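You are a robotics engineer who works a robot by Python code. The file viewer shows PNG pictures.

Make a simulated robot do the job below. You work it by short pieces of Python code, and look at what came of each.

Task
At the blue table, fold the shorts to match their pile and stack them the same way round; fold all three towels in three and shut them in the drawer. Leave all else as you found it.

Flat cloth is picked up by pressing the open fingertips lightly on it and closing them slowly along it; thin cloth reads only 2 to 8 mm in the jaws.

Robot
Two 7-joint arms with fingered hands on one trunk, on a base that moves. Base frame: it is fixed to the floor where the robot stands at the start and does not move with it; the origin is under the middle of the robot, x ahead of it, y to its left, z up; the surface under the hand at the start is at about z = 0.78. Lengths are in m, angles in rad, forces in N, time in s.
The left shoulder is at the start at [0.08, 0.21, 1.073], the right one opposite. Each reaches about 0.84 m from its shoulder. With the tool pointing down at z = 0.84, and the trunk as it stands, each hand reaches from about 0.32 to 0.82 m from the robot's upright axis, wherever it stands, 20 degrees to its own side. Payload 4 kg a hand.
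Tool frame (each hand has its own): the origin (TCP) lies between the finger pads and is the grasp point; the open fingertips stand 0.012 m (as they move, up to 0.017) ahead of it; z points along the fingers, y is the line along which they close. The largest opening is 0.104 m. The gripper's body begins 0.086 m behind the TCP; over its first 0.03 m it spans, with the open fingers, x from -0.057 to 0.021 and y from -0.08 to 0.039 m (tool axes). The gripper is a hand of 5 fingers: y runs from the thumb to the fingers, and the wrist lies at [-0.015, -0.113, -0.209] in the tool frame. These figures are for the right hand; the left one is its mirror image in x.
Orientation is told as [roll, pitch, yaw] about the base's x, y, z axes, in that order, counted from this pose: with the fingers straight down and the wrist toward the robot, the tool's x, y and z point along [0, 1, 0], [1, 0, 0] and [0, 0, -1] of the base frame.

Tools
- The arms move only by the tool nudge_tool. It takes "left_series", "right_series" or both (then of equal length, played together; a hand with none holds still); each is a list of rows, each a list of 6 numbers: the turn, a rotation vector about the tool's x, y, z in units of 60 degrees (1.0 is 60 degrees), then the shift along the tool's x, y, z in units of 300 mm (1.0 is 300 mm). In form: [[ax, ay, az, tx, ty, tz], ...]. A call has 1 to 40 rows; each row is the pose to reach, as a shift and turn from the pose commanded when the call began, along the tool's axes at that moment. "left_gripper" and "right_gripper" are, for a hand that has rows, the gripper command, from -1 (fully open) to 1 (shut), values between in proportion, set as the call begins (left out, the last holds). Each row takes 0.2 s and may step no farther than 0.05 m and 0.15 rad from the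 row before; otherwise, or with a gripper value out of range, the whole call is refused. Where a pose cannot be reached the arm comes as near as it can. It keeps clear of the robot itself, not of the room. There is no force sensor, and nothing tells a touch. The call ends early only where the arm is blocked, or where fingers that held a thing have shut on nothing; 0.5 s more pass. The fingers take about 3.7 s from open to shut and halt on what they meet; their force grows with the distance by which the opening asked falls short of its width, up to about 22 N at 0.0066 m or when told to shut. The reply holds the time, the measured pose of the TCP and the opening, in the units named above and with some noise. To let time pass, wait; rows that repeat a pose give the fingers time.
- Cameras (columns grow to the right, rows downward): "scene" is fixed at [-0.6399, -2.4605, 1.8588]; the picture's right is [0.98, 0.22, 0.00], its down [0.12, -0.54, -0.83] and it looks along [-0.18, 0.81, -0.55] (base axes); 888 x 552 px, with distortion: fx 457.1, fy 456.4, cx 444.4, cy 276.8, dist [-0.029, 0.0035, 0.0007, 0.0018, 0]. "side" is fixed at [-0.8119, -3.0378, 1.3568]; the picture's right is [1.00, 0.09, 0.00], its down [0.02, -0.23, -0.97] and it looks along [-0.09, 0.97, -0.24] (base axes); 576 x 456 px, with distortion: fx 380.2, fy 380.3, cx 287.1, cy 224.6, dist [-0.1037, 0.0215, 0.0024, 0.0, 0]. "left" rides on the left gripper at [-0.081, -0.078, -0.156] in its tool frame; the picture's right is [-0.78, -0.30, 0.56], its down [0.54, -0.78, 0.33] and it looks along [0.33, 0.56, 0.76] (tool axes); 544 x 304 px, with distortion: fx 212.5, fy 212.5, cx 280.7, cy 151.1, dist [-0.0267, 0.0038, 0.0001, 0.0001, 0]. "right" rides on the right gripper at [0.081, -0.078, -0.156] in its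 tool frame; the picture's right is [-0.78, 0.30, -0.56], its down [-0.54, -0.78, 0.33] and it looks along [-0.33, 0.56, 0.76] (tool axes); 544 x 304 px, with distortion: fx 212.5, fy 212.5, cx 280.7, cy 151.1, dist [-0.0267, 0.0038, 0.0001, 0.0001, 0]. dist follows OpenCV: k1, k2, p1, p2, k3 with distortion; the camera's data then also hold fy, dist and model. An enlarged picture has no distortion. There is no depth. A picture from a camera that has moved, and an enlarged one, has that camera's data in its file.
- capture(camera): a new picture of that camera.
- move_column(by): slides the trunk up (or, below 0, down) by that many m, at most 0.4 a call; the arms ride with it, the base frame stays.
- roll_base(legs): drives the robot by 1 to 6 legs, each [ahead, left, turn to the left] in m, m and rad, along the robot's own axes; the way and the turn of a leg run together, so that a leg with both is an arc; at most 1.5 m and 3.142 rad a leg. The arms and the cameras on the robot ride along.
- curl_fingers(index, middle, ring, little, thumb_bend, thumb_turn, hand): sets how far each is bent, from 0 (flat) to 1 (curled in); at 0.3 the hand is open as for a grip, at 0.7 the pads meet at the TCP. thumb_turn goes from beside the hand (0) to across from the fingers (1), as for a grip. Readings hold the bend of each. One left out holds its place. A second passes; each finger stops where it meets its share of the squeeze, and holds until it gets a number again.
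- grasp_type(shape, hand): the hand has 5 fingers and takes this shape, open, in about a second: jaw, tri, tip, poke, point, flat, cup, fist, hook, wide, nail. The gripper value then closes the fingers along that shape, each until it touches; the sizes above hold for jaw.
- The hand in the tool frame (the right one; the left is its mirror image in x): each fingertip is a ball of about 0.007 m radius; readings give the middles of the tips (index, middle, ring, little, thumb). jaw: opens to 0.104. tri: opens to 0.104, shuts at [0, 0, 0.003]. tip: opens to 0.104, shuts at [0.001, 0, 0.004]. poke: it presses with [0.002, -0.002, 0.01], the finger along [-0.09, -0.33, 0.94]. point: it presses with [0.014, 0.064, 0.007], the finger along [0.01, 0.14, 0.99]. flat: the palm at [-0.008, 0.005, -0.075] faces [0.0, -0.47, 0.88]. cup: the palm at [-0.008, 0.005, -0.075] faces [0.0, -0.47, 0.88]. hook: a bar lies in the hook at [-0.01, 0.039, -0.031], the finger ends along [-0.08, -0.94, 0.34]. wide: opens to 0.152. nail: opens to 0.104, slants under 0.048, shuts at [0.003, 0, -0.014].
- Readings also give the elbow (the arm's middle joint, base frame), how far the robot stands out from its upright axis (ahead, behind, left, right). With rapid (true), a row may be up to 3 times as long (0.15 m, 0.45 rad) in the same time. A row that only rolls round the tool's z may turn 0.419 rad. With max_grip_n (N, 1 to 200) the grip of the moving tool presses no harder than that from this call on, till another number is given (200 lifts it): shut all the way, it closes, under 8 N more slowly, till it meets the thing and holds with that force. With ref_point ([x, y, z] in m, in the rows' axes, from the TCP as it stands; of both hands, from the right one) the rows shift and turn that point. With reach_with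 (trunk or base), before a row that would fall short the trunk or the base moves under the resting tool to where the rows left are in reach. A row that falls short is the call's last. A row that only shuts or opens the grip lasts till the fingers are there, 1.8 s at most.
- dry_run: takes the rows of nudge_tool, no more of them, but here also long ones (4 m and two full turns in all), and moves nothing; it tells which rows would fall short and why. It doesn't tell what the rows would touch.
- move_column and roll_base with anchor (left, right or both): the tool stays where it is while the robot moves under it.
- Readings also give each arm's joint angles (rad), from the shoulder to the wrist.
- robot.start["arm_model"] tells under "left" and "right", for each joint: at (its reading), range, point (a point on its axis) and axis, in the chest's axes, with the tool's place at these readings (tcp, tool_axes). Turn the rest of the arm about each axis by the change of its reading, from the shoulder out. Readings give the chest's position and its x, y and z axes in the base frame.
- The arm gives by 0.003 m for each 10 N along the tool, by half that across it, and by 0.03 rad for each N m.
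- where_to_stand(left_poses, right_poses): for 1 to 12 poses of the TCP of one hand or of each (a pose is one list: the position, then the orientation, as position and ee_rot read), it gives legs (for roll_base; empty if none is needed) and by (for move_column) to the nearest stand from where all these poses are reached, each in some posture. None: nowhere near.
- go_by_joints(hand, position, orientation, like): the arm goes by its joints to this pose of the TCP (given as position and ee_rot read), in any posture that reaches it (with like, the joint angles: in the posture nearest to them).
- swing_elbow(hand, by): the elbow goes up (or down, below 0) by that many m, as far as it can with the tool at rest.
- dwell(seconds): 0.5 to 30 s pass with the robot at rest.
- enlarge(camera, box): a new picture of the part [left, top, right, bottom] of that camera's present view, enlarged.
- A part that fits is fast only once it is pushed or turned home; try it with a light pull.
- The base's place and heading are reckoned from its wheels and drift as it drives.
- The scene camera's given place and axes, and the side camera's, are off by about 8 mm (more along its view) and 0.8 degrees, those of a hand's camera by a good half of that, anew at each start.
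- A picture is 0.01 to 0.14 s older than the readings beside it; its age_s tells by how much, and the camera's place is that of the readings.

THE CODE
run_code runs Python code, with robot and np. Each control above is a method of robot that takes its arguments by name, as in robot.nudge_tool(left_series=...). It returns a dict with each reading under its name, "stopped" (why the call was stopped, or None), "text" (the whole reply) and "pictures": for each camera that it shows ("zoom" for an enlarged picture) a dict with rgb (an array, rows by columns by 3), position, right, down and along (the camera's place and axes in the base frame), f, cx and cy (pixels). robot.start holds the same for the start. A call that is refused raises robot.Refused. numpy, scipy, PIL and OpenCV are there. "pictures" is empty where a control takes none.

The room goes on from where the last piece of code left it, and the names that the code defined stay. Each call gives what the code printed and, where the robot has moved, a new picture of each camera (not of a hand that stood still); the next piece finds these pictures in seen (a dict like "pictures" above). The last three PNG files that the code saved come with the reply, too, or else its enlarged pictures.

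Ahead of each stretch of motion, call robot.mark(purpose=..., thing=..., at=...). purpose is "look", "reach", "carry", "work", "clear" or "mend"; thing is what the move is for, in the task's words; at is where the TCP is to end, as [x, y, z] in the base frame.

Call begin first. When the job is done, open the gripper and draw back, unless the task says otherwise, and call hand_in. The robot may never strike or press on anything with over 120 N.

Request:
begin()

```text
The code runs in /workdir/runs/start0.
time_s: 0.0
left_position: [0.4152, 0.1024, 0.8251]
left_ee_rot: [0.002, 0.002, 0.0]
left_opening: 0.1037
left_shape: jaw
left_bend: [0.3, 0.3, 0.3, 0.3, 0.3, 0.97]
left_fingertips: [[-0.0062, 0.058, 0.0034], [0.0108, 0.0589, 0.0039], [0.0278, 0.0604, 0.0002], [0.0434, 0.057, -0.0188], [-0.0005, -0.0588, 0.0017]]
left_joint angles: [-1.293, 0.565, 1.058, 2.182, -0.572, -1.712, -0.168]
left_elbow: [0.105, 0.059, 0.814]
right_position: [0.4524, -0.229, 0.8542]
right_ee_rot: [0.0, 0.002, 0.0]
right_opening: 0.1037
right_shape: jaw
right_bend: [0.3, 0.3, 0.3, 0.3, 0.3, 0.97]
right_fingertips: [[0.0056, 0.0573, 0.0032], [-0.0107, 0.0592, 0.004], [-0.0277, 0.0589, -0.0003], [-0.0433, 0.0566, -0.0186], [-0.0003, -0.0597, 0.0014]]
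right_joint angles: [1.038, 0.874, -1.134, 2.117, 0.648, -1.707, 0.571]
right_elbow: [0.178, -0.413, 0.874]
trunk travel left (down, up): [-0.448, 0.392]
robot x, y, heading: [0.0021, -0.0028, -0.001]
stands out: [0.53, 0.27, 0.29, 0.49]
chest position: [0.002, -0.0011, 1.0727]
chest axes: [[1.0, 0.0, -0.0019], [0.0, 1.0, 0.001], [0.0019, -0.001, 1.0]]
at 0 s; pictures: scene, right, left, side
```

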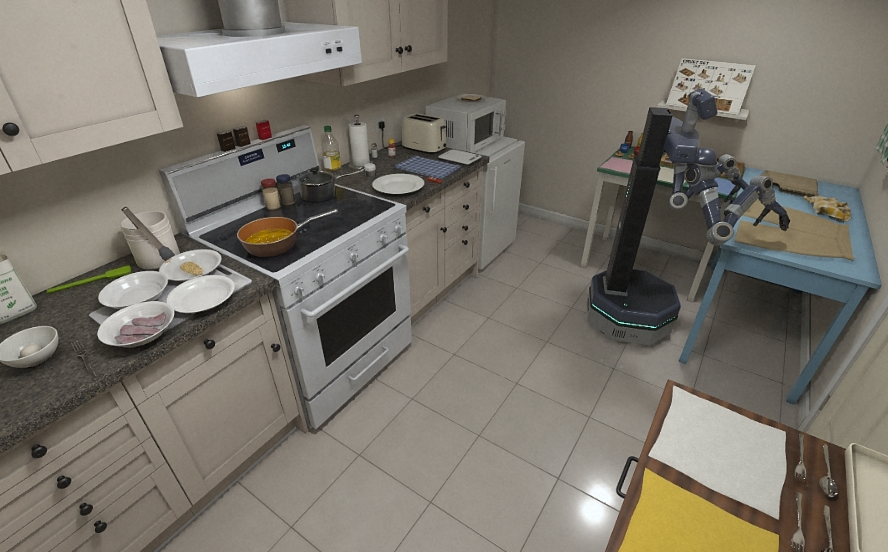

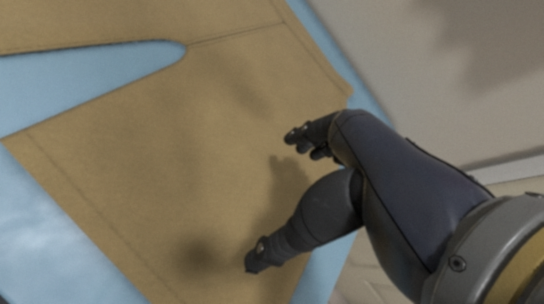

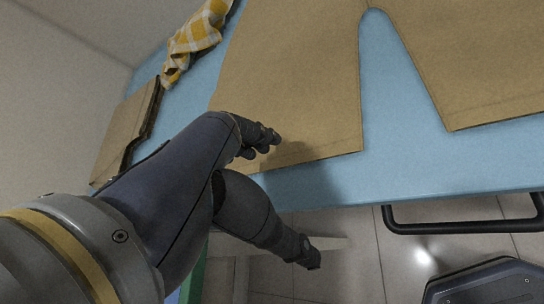

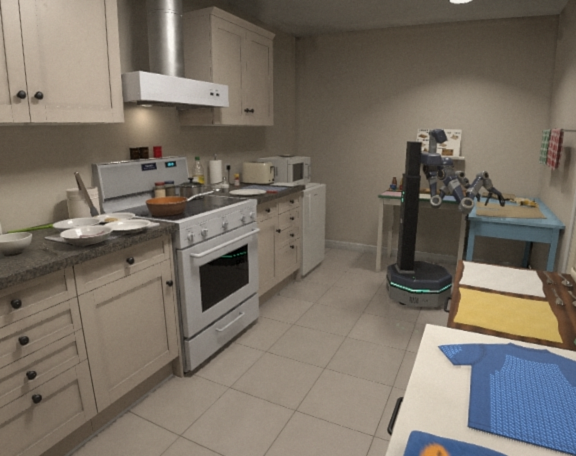

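```python
from PIL import Image
import os
print(robot.start.keys())
print(robot.start['arm_model'])
def sv(p,name):
    Image.fromarray(np.asarray(p['rgb']).astype(np.uint8)).save(name)
r=robot.enlarge(camera='scene',box=[688,140,888,310])
sv(r['pictures']['zoom'],'z1.png'); Z1=r['pictures']['zoom']
print({k:v for k,v in Z1.items() if k!='rgb'}, Z1['rgb'].shape)
r=robot.enlarge(camera='side',box=[440,110,576,280])
sv(r['pictures']['zoom'],'z2.png'); Z2=r['pictures']['zoom']
r=robot.enlarge(camera='scene',box=[600,330,888,552])
sv(r['pictures']['zoom'],'z3.png')
```

```text
dict_keys(['stopped', 'text', 'time_s', 'left_position', 'left_ee_rot', 'left_opening', 'left_shape', 'left_bend', 'left_fingertips', 'left_joint angles', 'left_elbow', 'right_position', 'right_ee_rot', 'right_opening', 'right_shape', 'right_bend', 'right_fingertips', 'right_joint angles', 'right_elbow', 'trunk travel left (down, up)', 'robot x, y, heading', 'stands out', 'chest position', 'chest axes', 'pictures', 'arm_model'])
{'left': {'at': [-1.29399, 0.56566, 1.05802, 2.18219, -0.57194, -1.71164, -0.16773], 'range': [[-1.8675, 1.8675], [-1.15192, 2.16421], [-2.56563, 2.56563], [0.03491, 2.56563], [-2.86234, 2.86234], [-2.00713, 2.00713], [-3.00197, 3.00197]], 'point': [[0.0778, 0.2111, 0.07], [0.078, 0.2111, 0.0], [0.0913, 0.1646, -0.0759], [0.1034, 0.0593, -0.2583], [0.1566, 0.0855, -0.1802], [0.2981, 0.1193, -0.0372], [0.3404, 0.1192, -0.093]], 'axis': [[-0.0019, 0.001, 1.0], [-0.9619, -0.2734, -0.0016], [-0.1481, 0.5164, 0.8434], [-0.2718, -0.8413, 0.4673], [-0.6936, -0.1654, -0.7011], [0.1326, -0.986, 0.1015], [-0.6037, 0.0009, 0.7972]], 'slides': [False, False, False, False, False, False, False], 'tcp': [0.4121, 0.1041, -0.2461], 'tool_axes': [[0.0005, 1.0, -0.0008], [1.0, -0.0005, 0.0024],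 [0.0024, -0.0008, -1.0]]}, 'right': {'at': [1.03882, 0.87493, -1.13411, 2.11621, 0.64682, -1.70728, 0.57125], 'range': [[-1.8675, 1.8675], [-1.15192, 2.16421], [-2.56563, 2.56563], [0.03491, 2.56563], [-2.86234, 2.86234], [-2.00713, 2.00713], [-3.00197, 3.00197]], 'point': [[0.0778, -0.2089, 0.0705], [0.078, -0.2089, 0.0005], [0.1131, -0.2685, -0.0571], [0.1768, -0.4121, -0.198], [0.2164, -0.3515, -0.1318], [0.3352, -0.242, -0.0072], [0.3774, -0.2421, -0.063]], 'axis': [[0.0019, -0.001, -1.0], [-0.8618, -0.5073, -0.0011], [0.3905, -0.662, -0.6397], [-0.0711, -0.7145, 0.696], [0.582, 0.537, 0.6107], [0.4314, -0.8405, 0.3278], [0.6037, -0.0011, -0.7972]], 'slides': [False, False, False, False, False, False, False], 'tcp': [0.4491, -0.2273, -0.2162], 'tool_axes': [[-0.0004, 1.0, -0.0017], [1.0, 0.0004, 0.0023], [0.0023, -0.0017, -1.0]]}}
{'position': array([-0.6399, -2.4605,  1.8588]), 'right': array([0.9755, 0.22  , 0.    ]), 'down': array([ 0.1219, -0.5403, -0.8326]), 'along': array([-0.1832,  0.8122, -0.5539]), 'f': 1440.6, 'cx': -585.0, 'cy': 443.3, 'age_s': 0.109} (549, 888, 3)
at 0 s; pictures: z1.png, z2.png, z3.png
```

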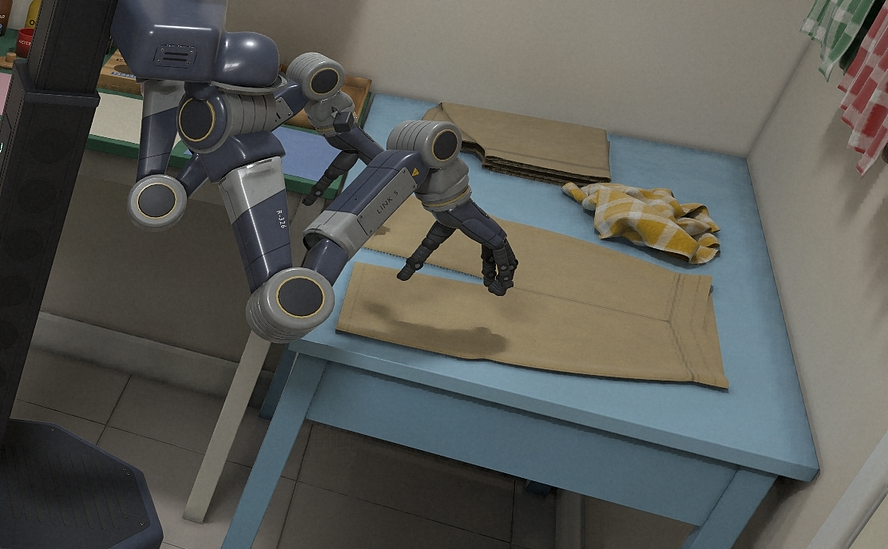

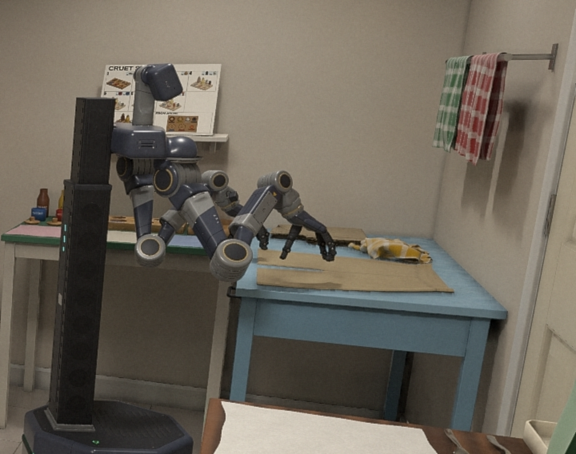

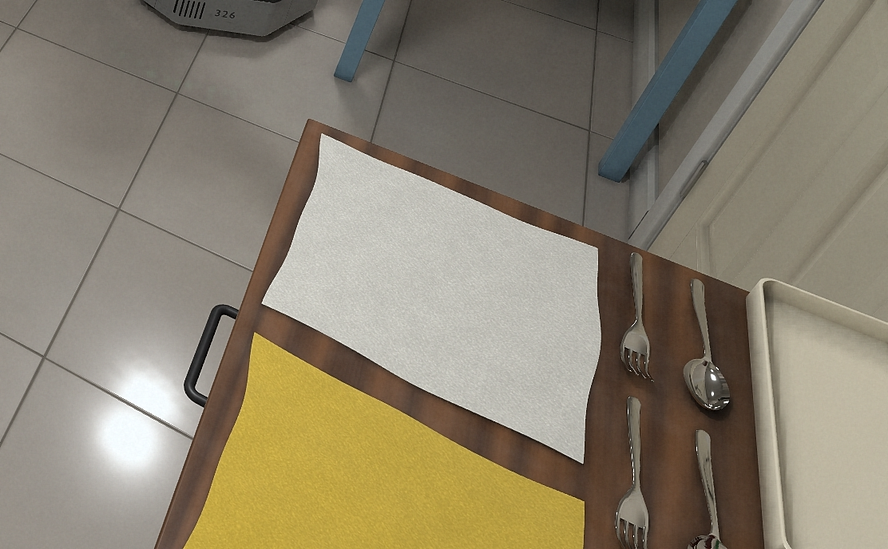

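```python
def zoom(cam,box,name):
    r=robot.enlarge(camera=cam,box=box); p=r['pictures']['zoom']; sv(p,name); return p
Zp=zoom('scene',[750,160,850,225],'z1.png')
Zr=zoom('side',[520,115,576,180],'z2.png')
Zs=zoom('scene',[828,90,888,190],'z3.png')
```

```text
at 0 s; pictures: z1.png, z2.png, z3.png
```

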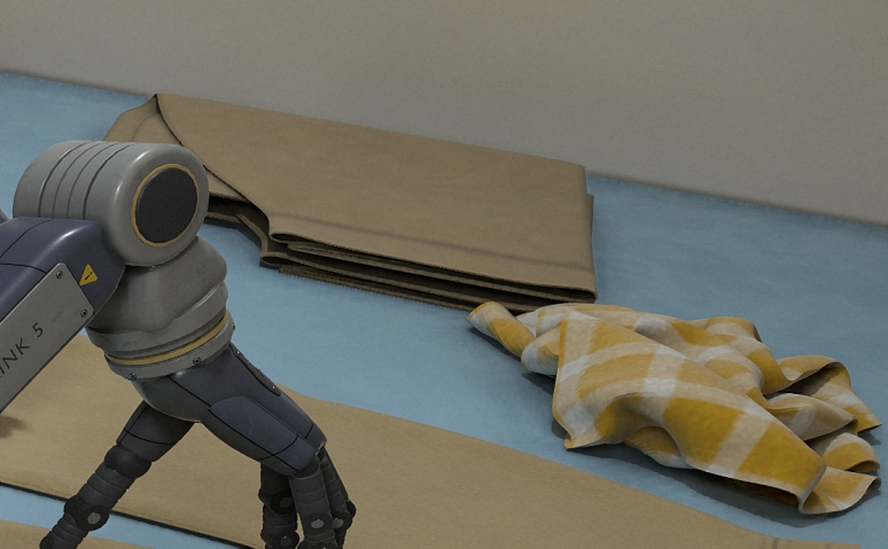

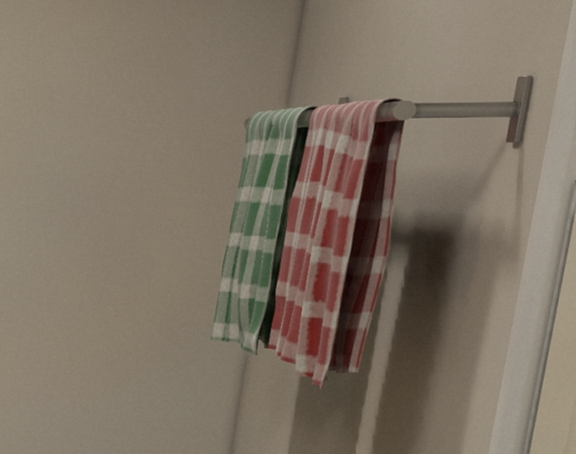

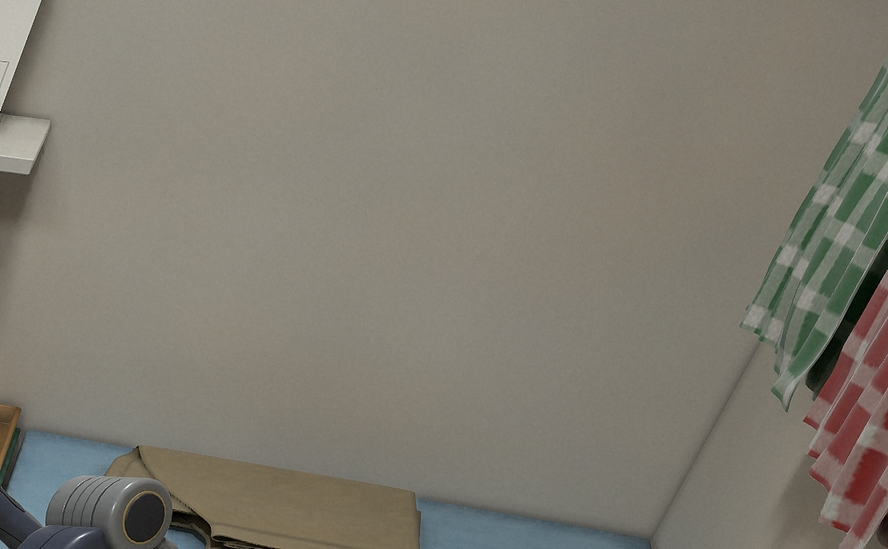

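```python
ZL1=zoom('left',[60,0,260,200],'z1.png')
ZL2=zoom('left',[300,100,544,304],'z2.png')
ZR1=zoom('right',[0,0,544,304],'z3.png')
```

```text
at 0 s; pictures: z1.png, z2.png, z3.png
```

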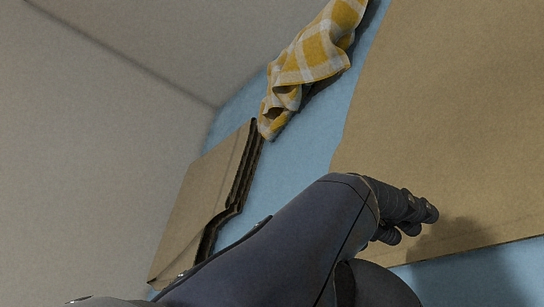

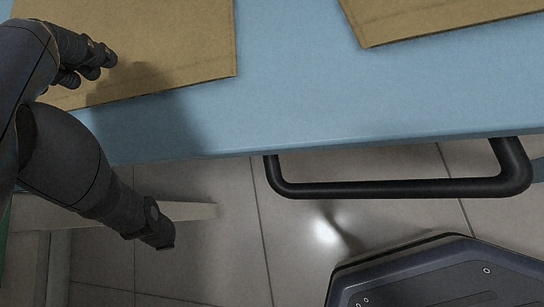

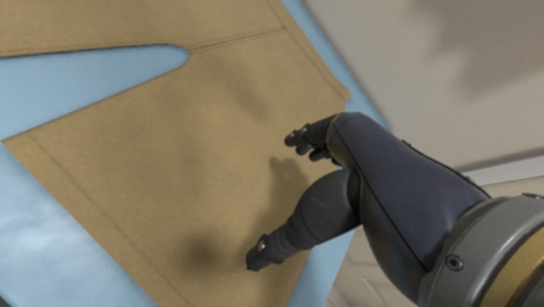

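```python
import cv2
from scipy.spatial.transform import Rotation as Rot
print({k:v for k,v in robot.start['pictures']['left'].items() if k!='rgb'})
def camR(p):
    return np.array([p['right'],p['down'],p['along']],float)
def Kof(p):
    return np.array([[p['f'],0,p['cx']],[0,p.get('fy',p['f']),p['cy']],[0,0,1.]])
def Dof(p):
    return np.array(p.get('dist',[0,0,0,0,0]),float)
def proj(p,X):
    X=np.asarray(X,float); sh=X.shape[:-1]; X=X.reshape(-1,3)
    c=(X-np.array(p['position']))@camR(p).T
    z=c[:,2]; zz=np.where(z>1e-3,z,1e-3)
    x=c[:,0]/zz;y=c[:,1]/zz
    k1,k2,p1,p2,k3=Dof(p)
    r2=x*x+y*y
    f=1+k1*r2+k2*r2**2+k3*r2**3
    xd=x*f+2*p1*x*y+p2*(r2+2*x*x); yd=y*f+p1*(r2+2*y*y)+2*p2*x*y
    K=Kof(p)
    uv=np.stack([K[0,0]*xd+K[0,2],K[1,1]*yd+K[1,2]],-1)
    uv[(z<=1e-3)|(r2>4)]=-1e4
    return uv.reshape(sh+(2,))
def ray(p,uv):
    q=cv2.undistortPoints(np.array([[uv]],float),Kof(p),Dof(p))[0,0]
    d=camR(p).T@np.array([q[0],q[1],1.]); return d/np.linalg.norm(d)
def onz(p,uv,z=0.78):
    d=ray(p,uv); o=np.array(p['position']); return o+d*(z-o[2])/d[2]
def onx(p,uv,x):
    d=ray(p,uv); o=np.array(p['position']); return o+d*(x-o[0])/d[0]
def ony(p,uv,y):
    d=ray(p,uv); o=np.array(p['position']); return o+d*(y-o[1])/d[1]
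def tri(*pairs):
    A=np.zeros((3,3));b=np.zeros(3)
    for p,uv in pairs:
        d=ray(p,uv);M=np.eye(3)-np.outer(d,d);A+=M;b+=M@np.array(p['position'])
    X=np.linalg.solve(A,b)
    res=[float(np.linalg.norm(np.cross(ray(p,uv),X-np.array(p['position'])))) for p,uv in pairs]
    return X.round(4),np.round(res,4)
def ortho(p,name=None,z=0.78,xr=(0.25,1.25),yr=(-0.55,0.85),s=800,grid=0.1):
    # picture: up = +x, left = +y
    H=int((xr[1]-xr[0])*s);W=int((yr[1]-yr[0])*s)
    xs=xr[1]-(np.arange(H)+.5)/s; ys=yr[1]-(np.arange(W)+.5)/s
    X=np.stack([np.repeat(xs[:,None],W,1),np.repeat(ys[None],H,0),np.full((H,W),z)],-1)
    uv=proj(p,X).astype(np.float32)
    im=cv2.remap(np.asarray(p['rgb']).astype(np.uint8),uv[...,0],uv[...,1],cv2.INTER_CUBIC)
    im=np.ascontiguousarray(im)
    if grid:
        ov=im.copy()
        for x in np.arange(np.ceil(xr[0]/grid-1e-6)*grid,xr[1]+1e-6,grid):
            v=int(round((xr[1]-x)*s)); cv2.line(ov,(0,v),(W,v),(255,255,255),1); cv2.putText(im,f'{x:.2f}',(2,v-2),0,0.4,(255,0,0),1); cv2.putText(ov,f'{x:.2f}',(2,v-2),0,0.4,(255,0,0),1)
        for y in np.arange(np.ceil(yr[0]/grid-1e-6)*grid,yr[1]+1e-6,grid):
            u=int(round((yr[1]-y)*s)); cv2.line(ov,(u,0),(u,H),(255,255,255),1); cv2.putText(im,f'{y:.2f}',(u+2,12),0,0.4,(255,0,0),1); cv2.putText(ov,f'{y:.2f}',(u+2,12),0,0.4,(255,0,0),1)
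        im=cv2.addWeighted(im,0.7,ov,0.3,0)
    if name: Image.fromarray(im).save(name)
    return im
S0=robot.start['pictures']
ortho(Z1,'o1.png');ortho(S0['left'],'o2.png');ortho(S0['right'],'o3.png')
```

```text
{'position': array([0.3392, 0.0209, 0.9802]), 'right': array([-0.2977, -0.7742, -0.5585]), 'down': array([-0.7779,  0.5359, -0.3281]), 'along': array([ 0.5533,  0.3368, -0.7619]), 'f': 212.5, 'cx': 280.7, 'cy': 151.1, 'fy': 212.5, 'dist': array([-0.0267,  0.0038,  0.0001,  0.0001,  0.    ]), 'model': 'radial', 'age_s': 0.117}
at 0 s; pictures: o1.png, o2.png, o3.png
```

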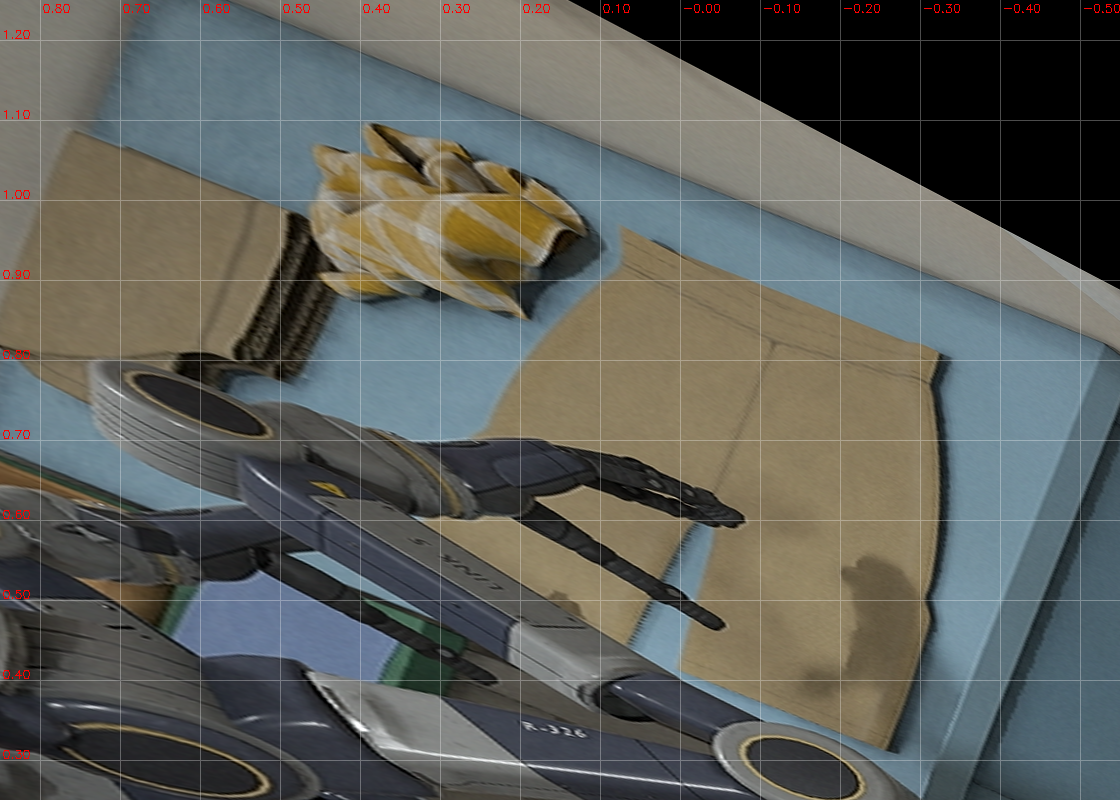

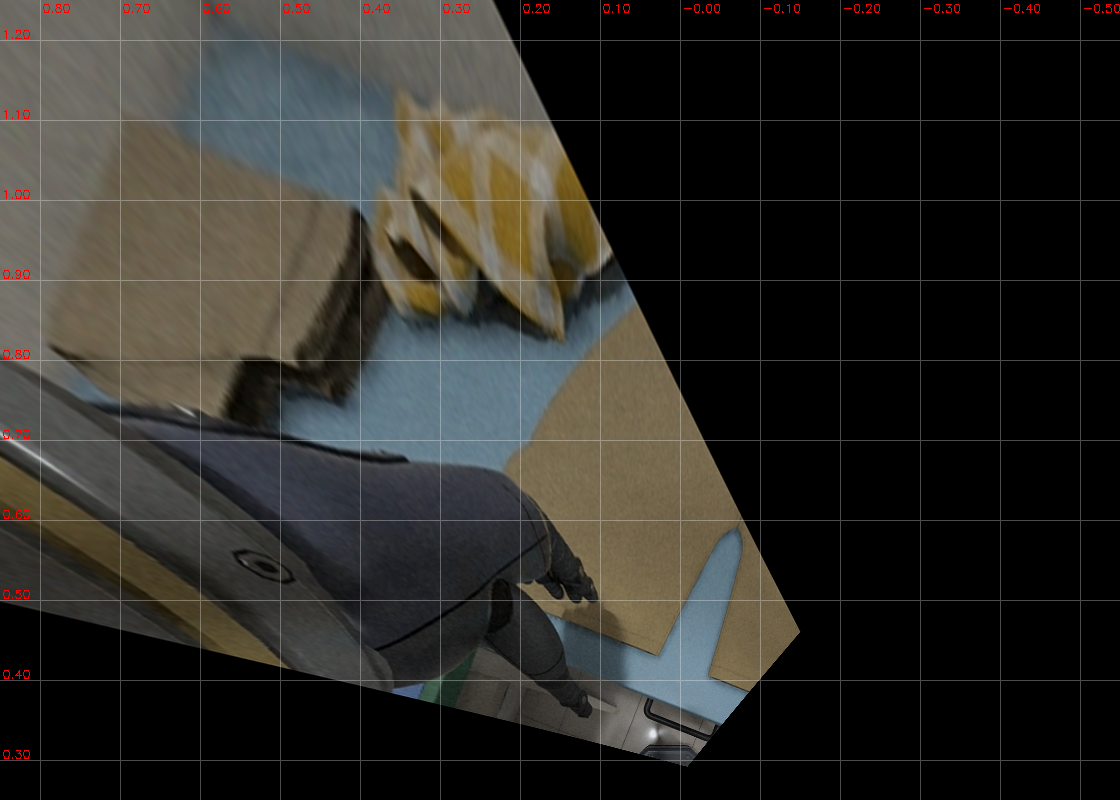

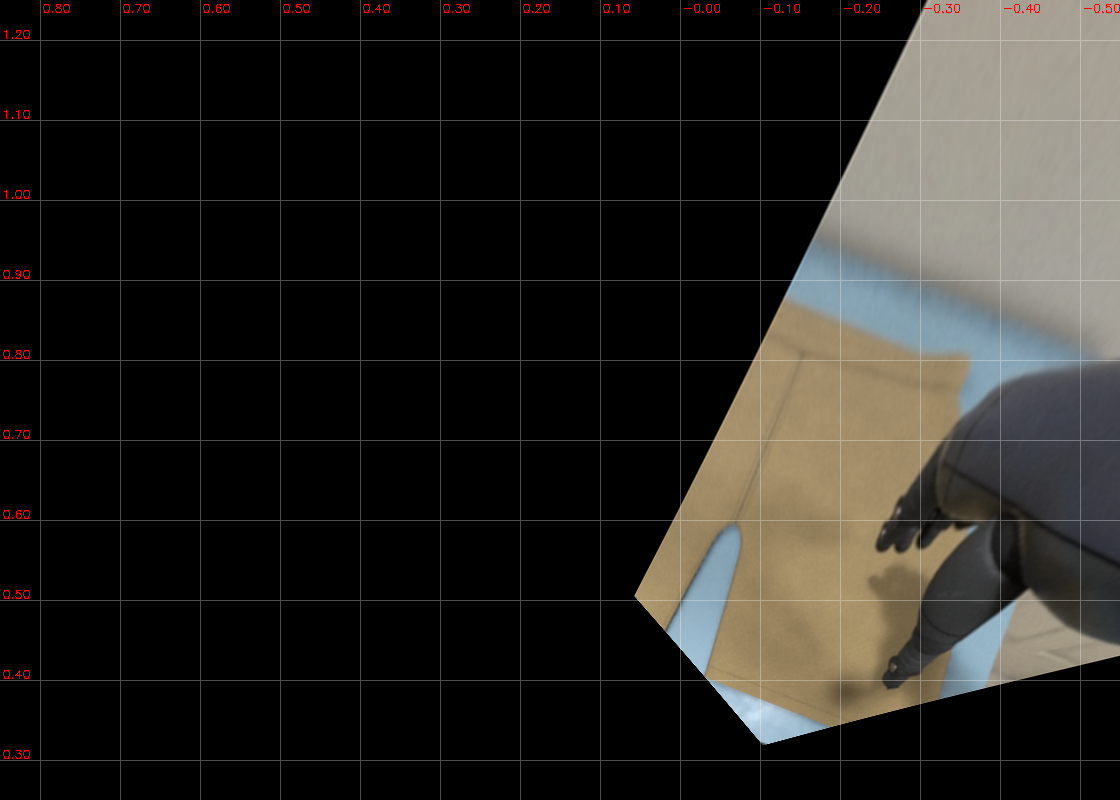

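```python
def up(p,box,name,k=4,marks=()):
    im=np.asarray(p['rgb']).astype(np.uint8)
    l,t,r,b=box
    c=cv2.resize(im[t:b,l:r],None,fx=k,fy=k,interpolation=cv2.INTER_CUBIC)
    c=np.ascontiguousarray(c)
    st=10 if (r-l)<160 else (20 if (r-l)<320 else 50)
    for u in range((l//st+1)*st,r,st):
        x=int((u-l+.5)*k); cv2.line(c,(x,0),(x,6),(255,0,0),1); cv2.putText(c,str(u),(x-10,18),0,0.35,(255,0,0),1)
    for v in range((t//st+1)*st,b,st):
        y=int((v-t+.5)*k); cv2.line(c,(0,y),(6,y),(255,0,0),1); cv2.putText(c,str(v),(8,y+4),0,0.35,(255,0,0),1)
    for m in marks:
        cv2.drawMarker(c,(int((m[0]-l+.5)*k),int((m[1]-t+.5)*k)),(0,255,0),0,9,1)
    Image.fromarray(c).save(name)
R0=np.array([[0,1,0],[1,0,0],[0,0,-1.]]).T
def toolR(rpy): return Rot.from_euler('xyz',rpy).as_matrix()@R0
def tips(st,h):
    return np.array(st[h+'_position'])+np.array(st[h+'_fingertips'])@toolR(st[h+'_ee_rot']).T
st=robot.start
T=np.vstack([tips(st,'left'),tips(st,'right')])
print(T)
up(Z1,[280,130,560,330],'a.png',4,proj(Z1,T))
up(Z2,[220,180,480,340],'b.png',4,proj(Z2,T))
up(S0['left'],[240,0,544,304],'c.png',3,proj(S0['left'],T))
print(tri((S0['left'],(449,131)),(S0['right'],(1,139))))
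print(tri((S0['left'],(371,8)),(S0['right'],(187,47))))
```

```text
[[ 0.47319306  0.09620681  0.82157161]
 [ 0.47409213  0.11320778  0.82110382]
 [ 0.47559959  0.13020034  0.8248348 ]
 [ 0.47223766  0.14576231  0.84387272]
 [ 0.35639672  0.1019034   0.82351661]
 [ 0.50969349 -0.2234      0.85088541]
 [ 0.51159188 -0.2397      0.85008161]
 [ 0.51130048 -0.2567      0.8543822 ]
 [ 0.50903709 -0.2723      0.87268676]
 [ 0.39269732 -0.2293      0.8529194 ]]
(array([ 0.4036, -0.0344,  0.7865]), array([0.0006, 0.0006]))
(array([ 0.5908, -0.0732,  0.7797]), array([0.0033, 0.0033]))
at 0 s; pictures: a.png, b.png, c.png
```

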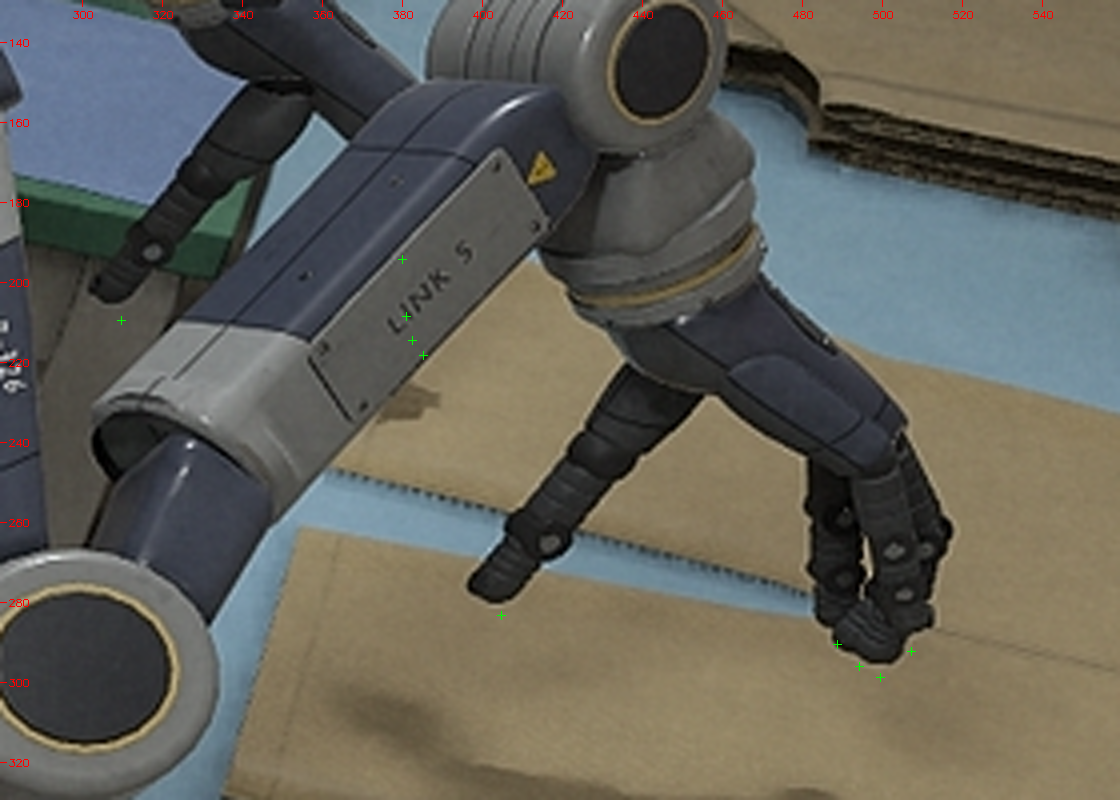

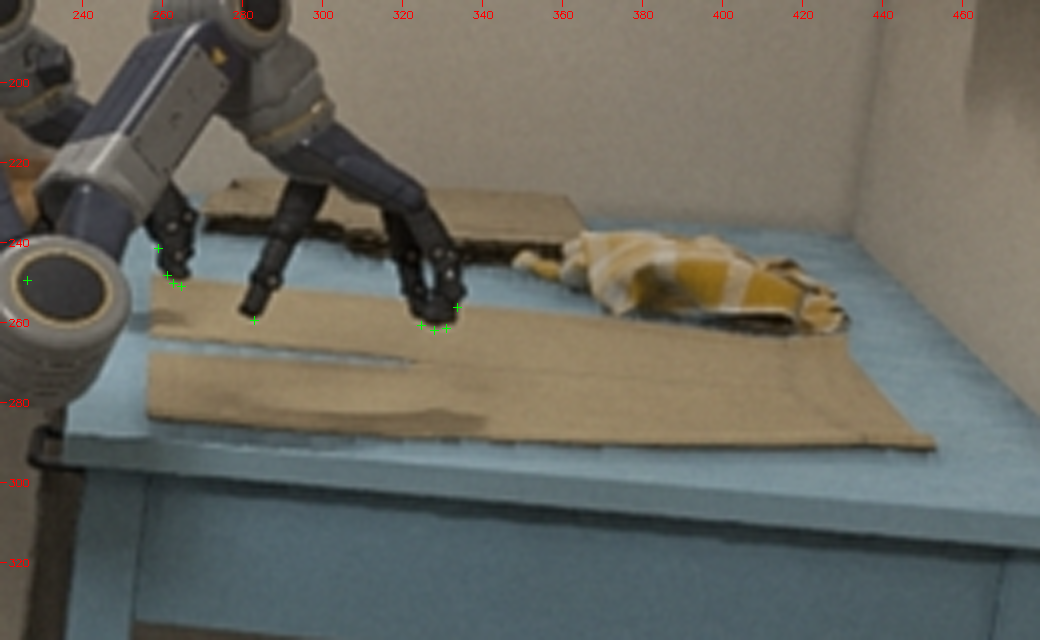

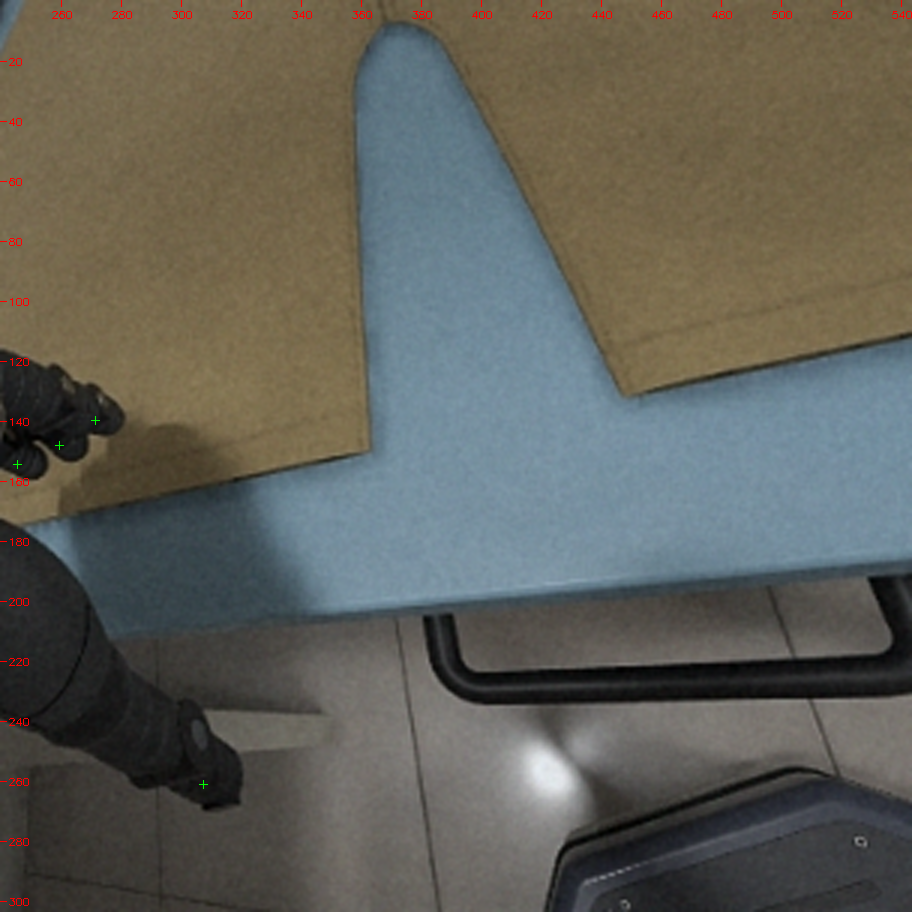

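```python
CORR={}
def fitrot(p,X,uv):
    A=np.array([ray(p,q) for q in uv]); B=np.array([(x-p['position'])/np.linalg.norm(x-p['position']) for x in X])
    a=A.mean(0);b=B.mean(0);a/=np.linalg.norm(a);b/=np.linalg.norm(b)
    return Rot.from_rotvec(np.cross(a,b)).as_matrix()
CORR['scene']=fitrot(Z1,[T[4],T[9]],[(307.5,200.8),(402.5,275.3)])
CORR['side']=fitrot(Z2,[T[9],T[6]],[(282,256),(328,257.5)])
def cal(p,cam):
    q=dict(p)
    if cam in('scene','side'):
        for k in('right','down','along'): q[k]=CORR[cam]@np.array(p[k])
    return q
Z1c=cal(Z1,'scene');Z2c=cal(Z2,'side')
for k in CORR: print(np.degrees(Rot.from_matrix(CORR[k]).as_rotvec()))
# table corners
print('scene', onz(Z1c,(748,160)),onz(Z1c,(818,468)),onz(Z1c,(297,336)),onz(Z1c,(372,94)))
print('side', onz(Z2c,(433,237)),onz(Z2c,(506,311)),onz(Z2c,(236,288)))
print('left', onz(S0['left'],(280,211)),onz(S0['left'],(540,187)))
print(tri((Z1c,(727,387)),(Z2c,(453,290)),(S0['right'],(352,92))))
print(tri((Z1c,(335,329)),(Z2c,(256.5,282.5))))
print(tri((Z1c,(354,262)),(Z2c,(256.5,267.5)),(S0['left'],(449,131))))
up(Z1c,[280,60,888,500],'a.png',2)
```

```text
[-0.24434514  0.04215834 -0.14453627]
[-0.19815235  0.08019219 -0.05065143]
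scene [1.26424689 0.59099455 0.78      ] [ 0.81163168 -0.55387941  0.78      ] [ 0.24482552 -0.32195872  0.78      ] [0.68300486 0.82362887 0.78      ]
side [1.26938188 0.60806008 0.78      ] [ 0.80345742 -0.5614932   0.78      ] [ 0.23074668 -0.34413412  0.78      ]
left [0.41774796 0.13611166 0.78      ] [ 0.34470469 -0.05089869  0.78      ]
(array([ 0.7912, -0.3592,  0.7848]), array([0.0024, 0.0036, 0.0047]))
(array([ 0.3004, -0.3024,  0.788 ]), array([0.0002, 0.0002]))
(array([ 0.4043, -0.0359,  0.7804]), array([0.0003, 0.0009, 0.0007]))
at 0 s; pictures: a.png
```

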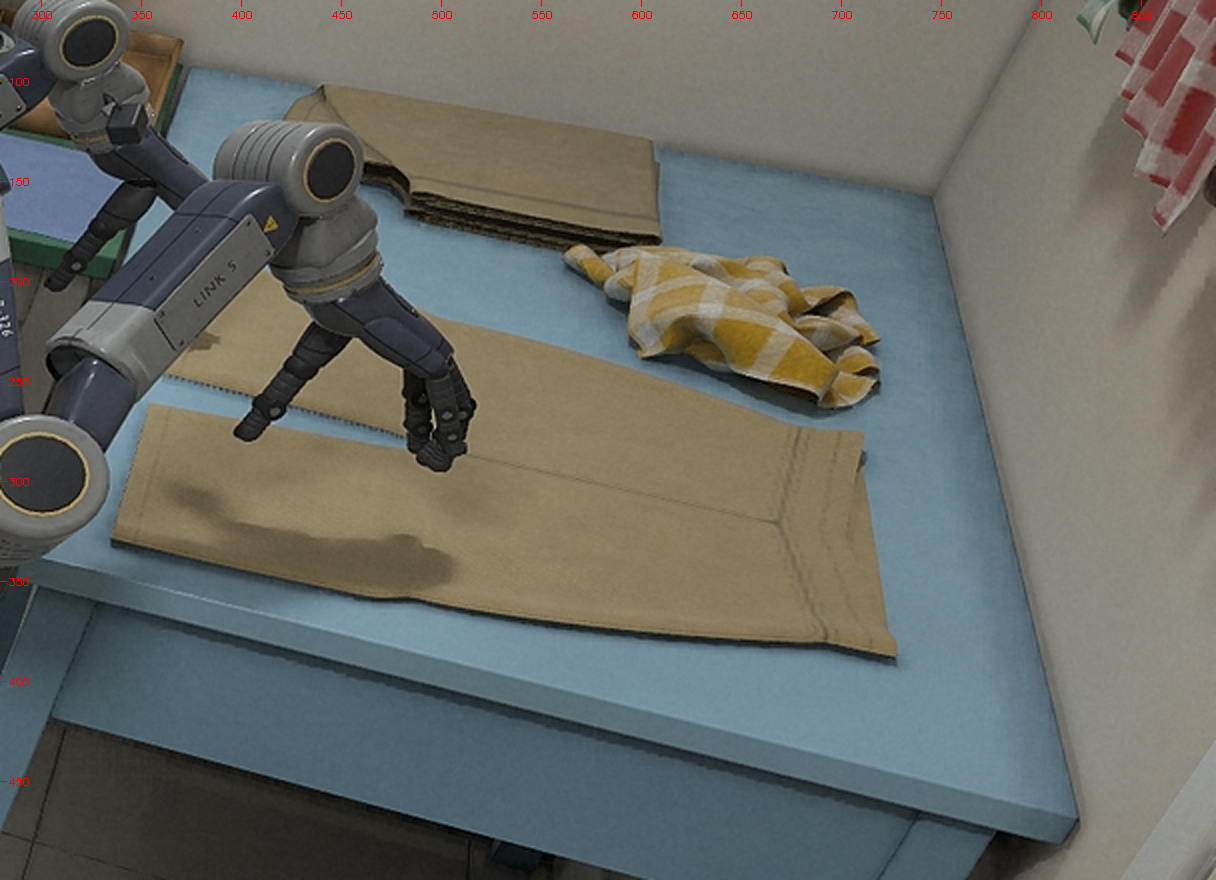

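```python
TH=np.radians(-21.5)
RT=Rot.from_euler('z',TH).as_matrix()   # table axes in base
def B(p): return np.asarray(p,float)@RT.T      # table -> base
def Tb(p): return np.asarray(p,float)@RT       # base -> table
def ortho(p,name=None,z=0.78,xr=(0.2,1.05),yr=(-0.3,1.1),s=800,grid=0.1):
    H=int((xr[1]-xr[0])*s);W=int((yr[1]-yr[0])*s)
    xs=xr[1]-(np.arange(H)+.5)/s; ys=yr[1]-(np.arange(W)+.5)/s
    X=np.stack([np.repeat(xs[:,None],W,1),np.repeat(ys[None],H,0),np.full((H,W),z)],-1)
    uv=proj(p,B(X)).astype(np.float32)
    im=cv2.remap(np.asarray(p['rgb']).astype(np.uint8),uv[...,0],uv[...,1],cv2.INTER_CUBIC)
    im=np.ascontiguousarray(im)
    if grid:
        ov=im.copy()
        for x in np.arange(np.ceil(xr[0]/grid-1e-6)*grid,xr[1]+1e-6,grid):
            v=int(round((xr[1]-x)*s)); cv2.line(ov,(0,v),(W,v),(255,255,255),1)
            for I in(im,ov): cv2.putText(I,f'{x:.2f}',(2,v-2),0,0.4,(255,0,0),1)
        for y in np.arange(np.ceil(yr[0]/grid-1e-6)*grid,yr[1]+1e-6,grid):
            u=int(round((yr[1]-y)*s)); cv2.line(ov,(u,0),(u,H),(255,255,255),1)
            for I in(im,ov): cv2.putText(I,f'{y:.2f}',(u+2,12),0,0.4,(255,0,0),1)
        im=cv2.addWeighted(im,0.7,ov,0.3,0)
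    if name: Image.fromarray(im).save(name)
    return im
ortho(Z1c,'o1.png',z=0.783)
Zp=cal(zoom('scene',[775,168,825,199],'z1.png'),'scene')
ortho(Zp,'o2.png',z=0.81,xr=(0.4,0.9),yr=(0.65,1.1),s=1600,grid=0.05)
print(Zp['f'])
```

```text
6948.4
at 0 s; pictures: o1.png, z1.png, o2.png
```

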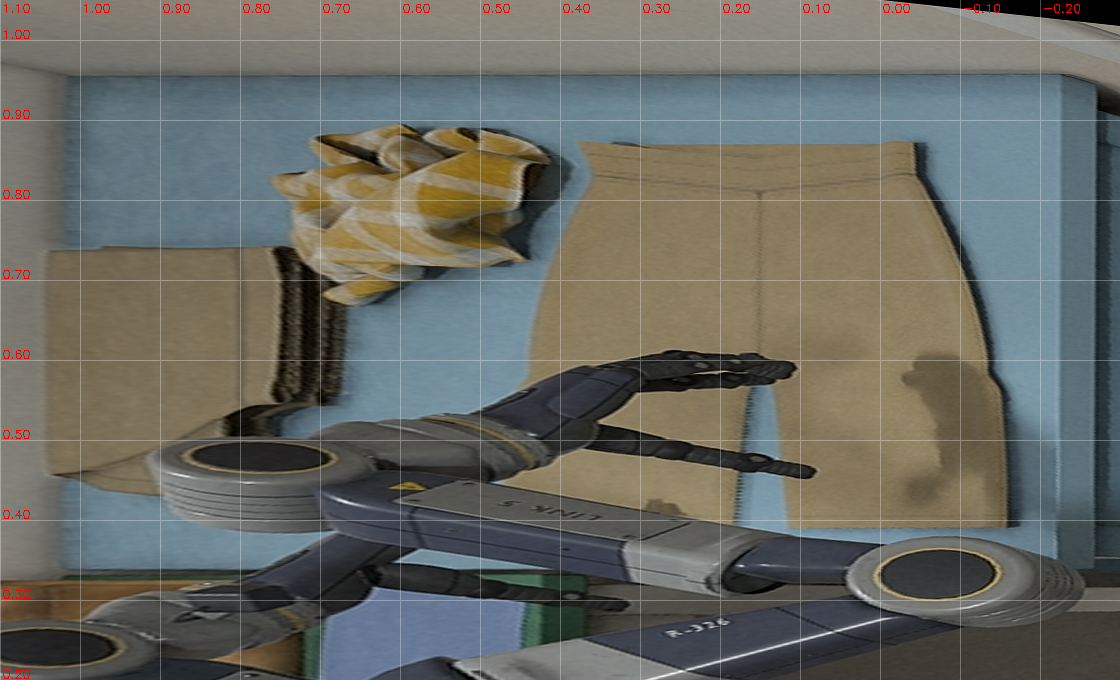

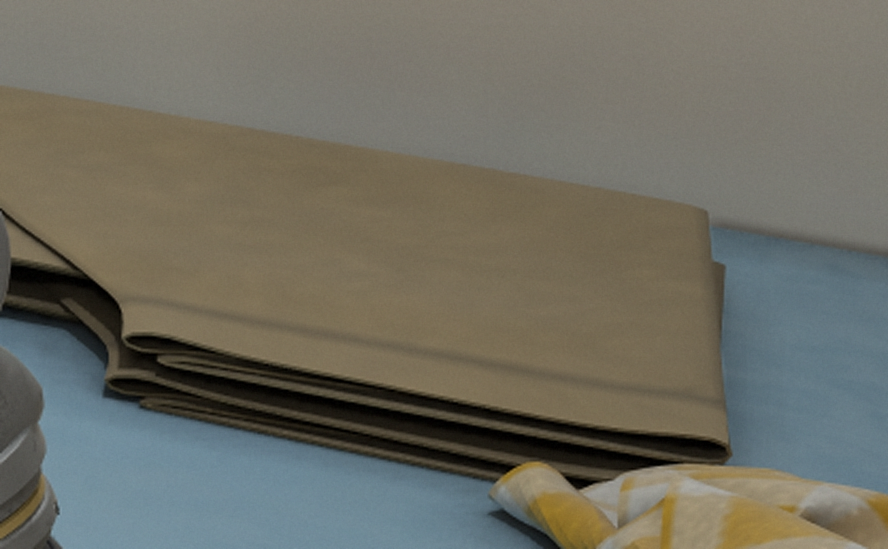

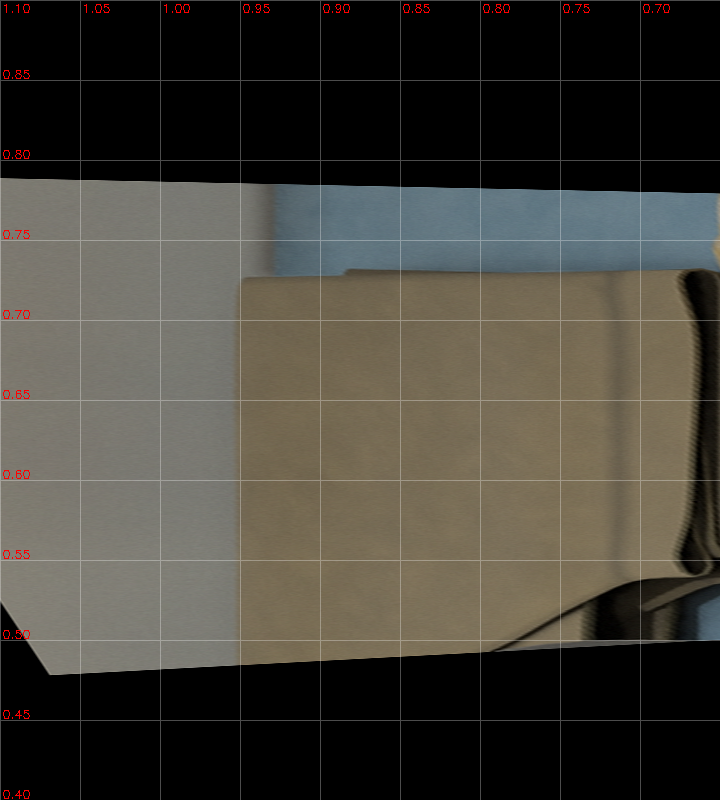

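```python
ZLp=zoom('left',[80,65,180,200],'z1.png')
ZLp2=zoom('left',[110,70,180,160],'z2.png')
Zsp=cal(zoom('side',[468,182,532,212],'z3.png'),'side')
```

```text
at 0 s; pictures: z1.png, z2.png, z3.png
```

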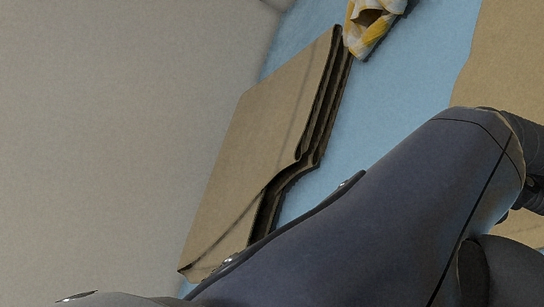

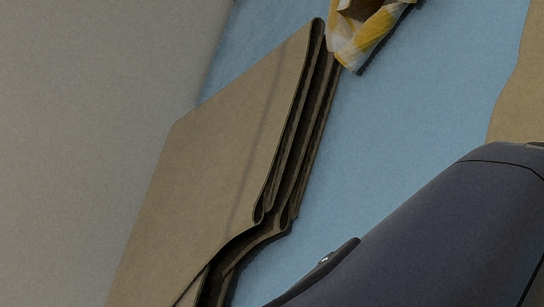

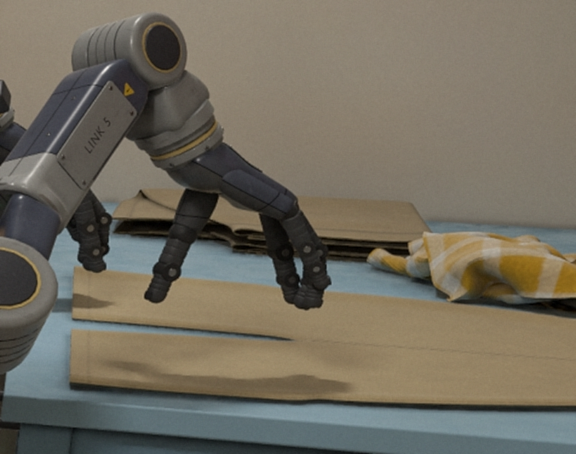

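```python
def triT(*pairs):
    X,r=tri(*pairs); return Tb(X).round(3),r
print('far-right top',triT((Zp,(728,440)),(ZLp2,(316,18))))
print('near-right top',triT((Zp,(126,335)),(ZLp2,(254,215))))
print('far-left top',triT((Zp,(708,210)),(ZLp2,(174,122)),(Zsp,(409,202))))
print('near-left top',triT((Z1c,(441,102)),(ZLp,(179,270)),(Zsp,(140,189))))
print('2nd pair near-right',triT((Zp,(108,380)),(ZLp2,(283,226))))
Zq=cal(zoom('scene',[755,162,805,193],'z1.png'),'scene')
ortho(ZLp,'o2.png',z=0.81,xr=(0.35,0.85),yr=(0.55,1.05),s=1600,grid=0.05)
Zh=cal(zoom('side',[440,195,500,255],'z2.png'),'side')
```

```text
far-right top (array([0.733, 0.689, 0.8  ]), array([0.0055, 0.0055]))
near-right top (array([0.541, 0.671, 0.805]), array([0.0036, 0.0036]))
far-left top (array([0.725, 0.943, 0.806]), array([0.0051, 0.0053, 0.0025]))
near-left top (array([0.454, 0.952, 0.802]), array([0.0056, 0.0064, 0.0015]))
2nd pair near-right (array([0.541, 0.672, 0.786]), array([0.0042, 0.0042]))
at 0 s; pictures: z1.png, o2.png, z2.png
```

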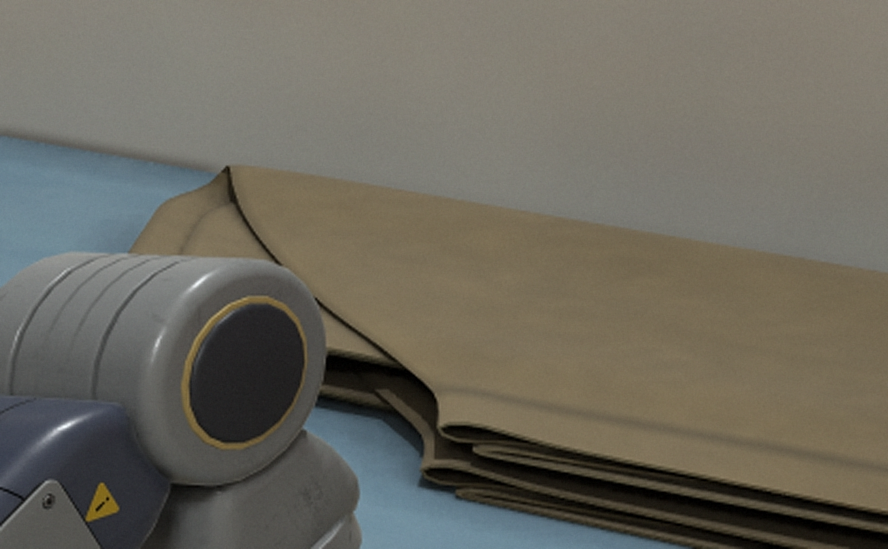

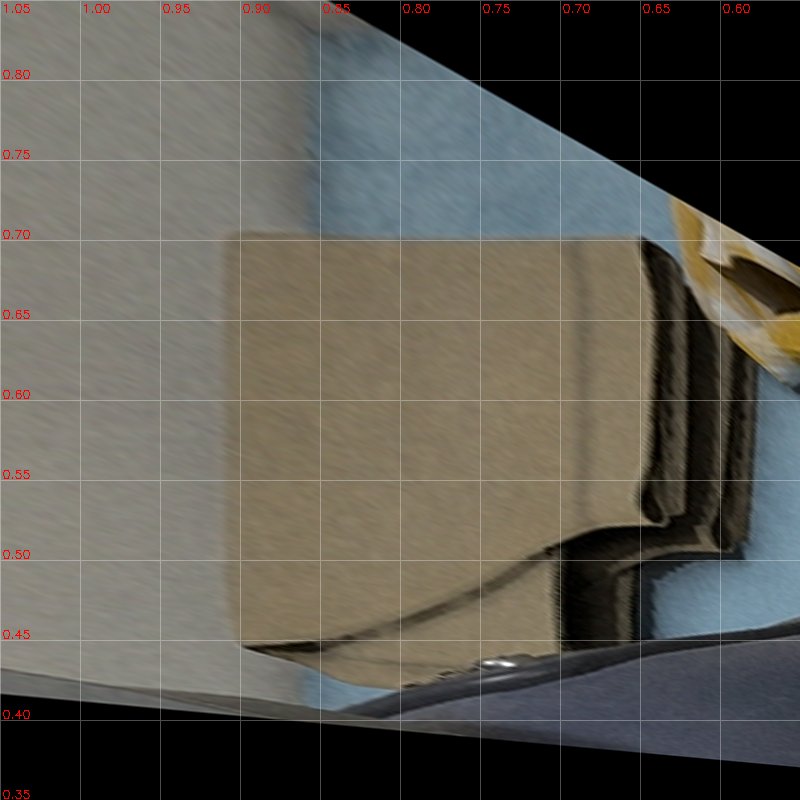

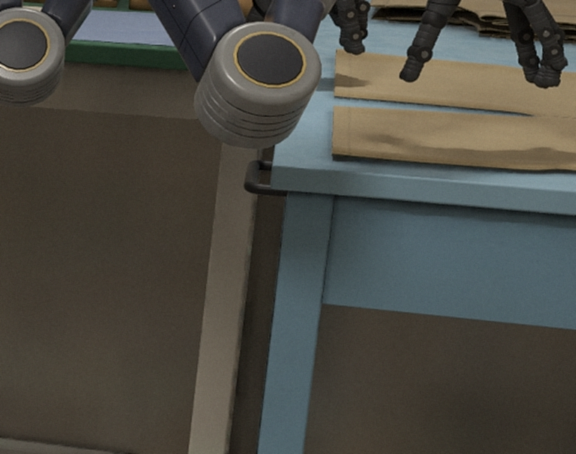

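```python
Zg=cal(zoom('scene',[580,130,790,330],'z1.png'),'scene')
Zg2=cal(zoom('side',[365,170,495,315],'z2.png'),'side')
Zg3=zoom('left',[150,190,370,304],'z3.png')
```

```text
at 0 s; pictures: z1.png, z2.png, z3.png
```

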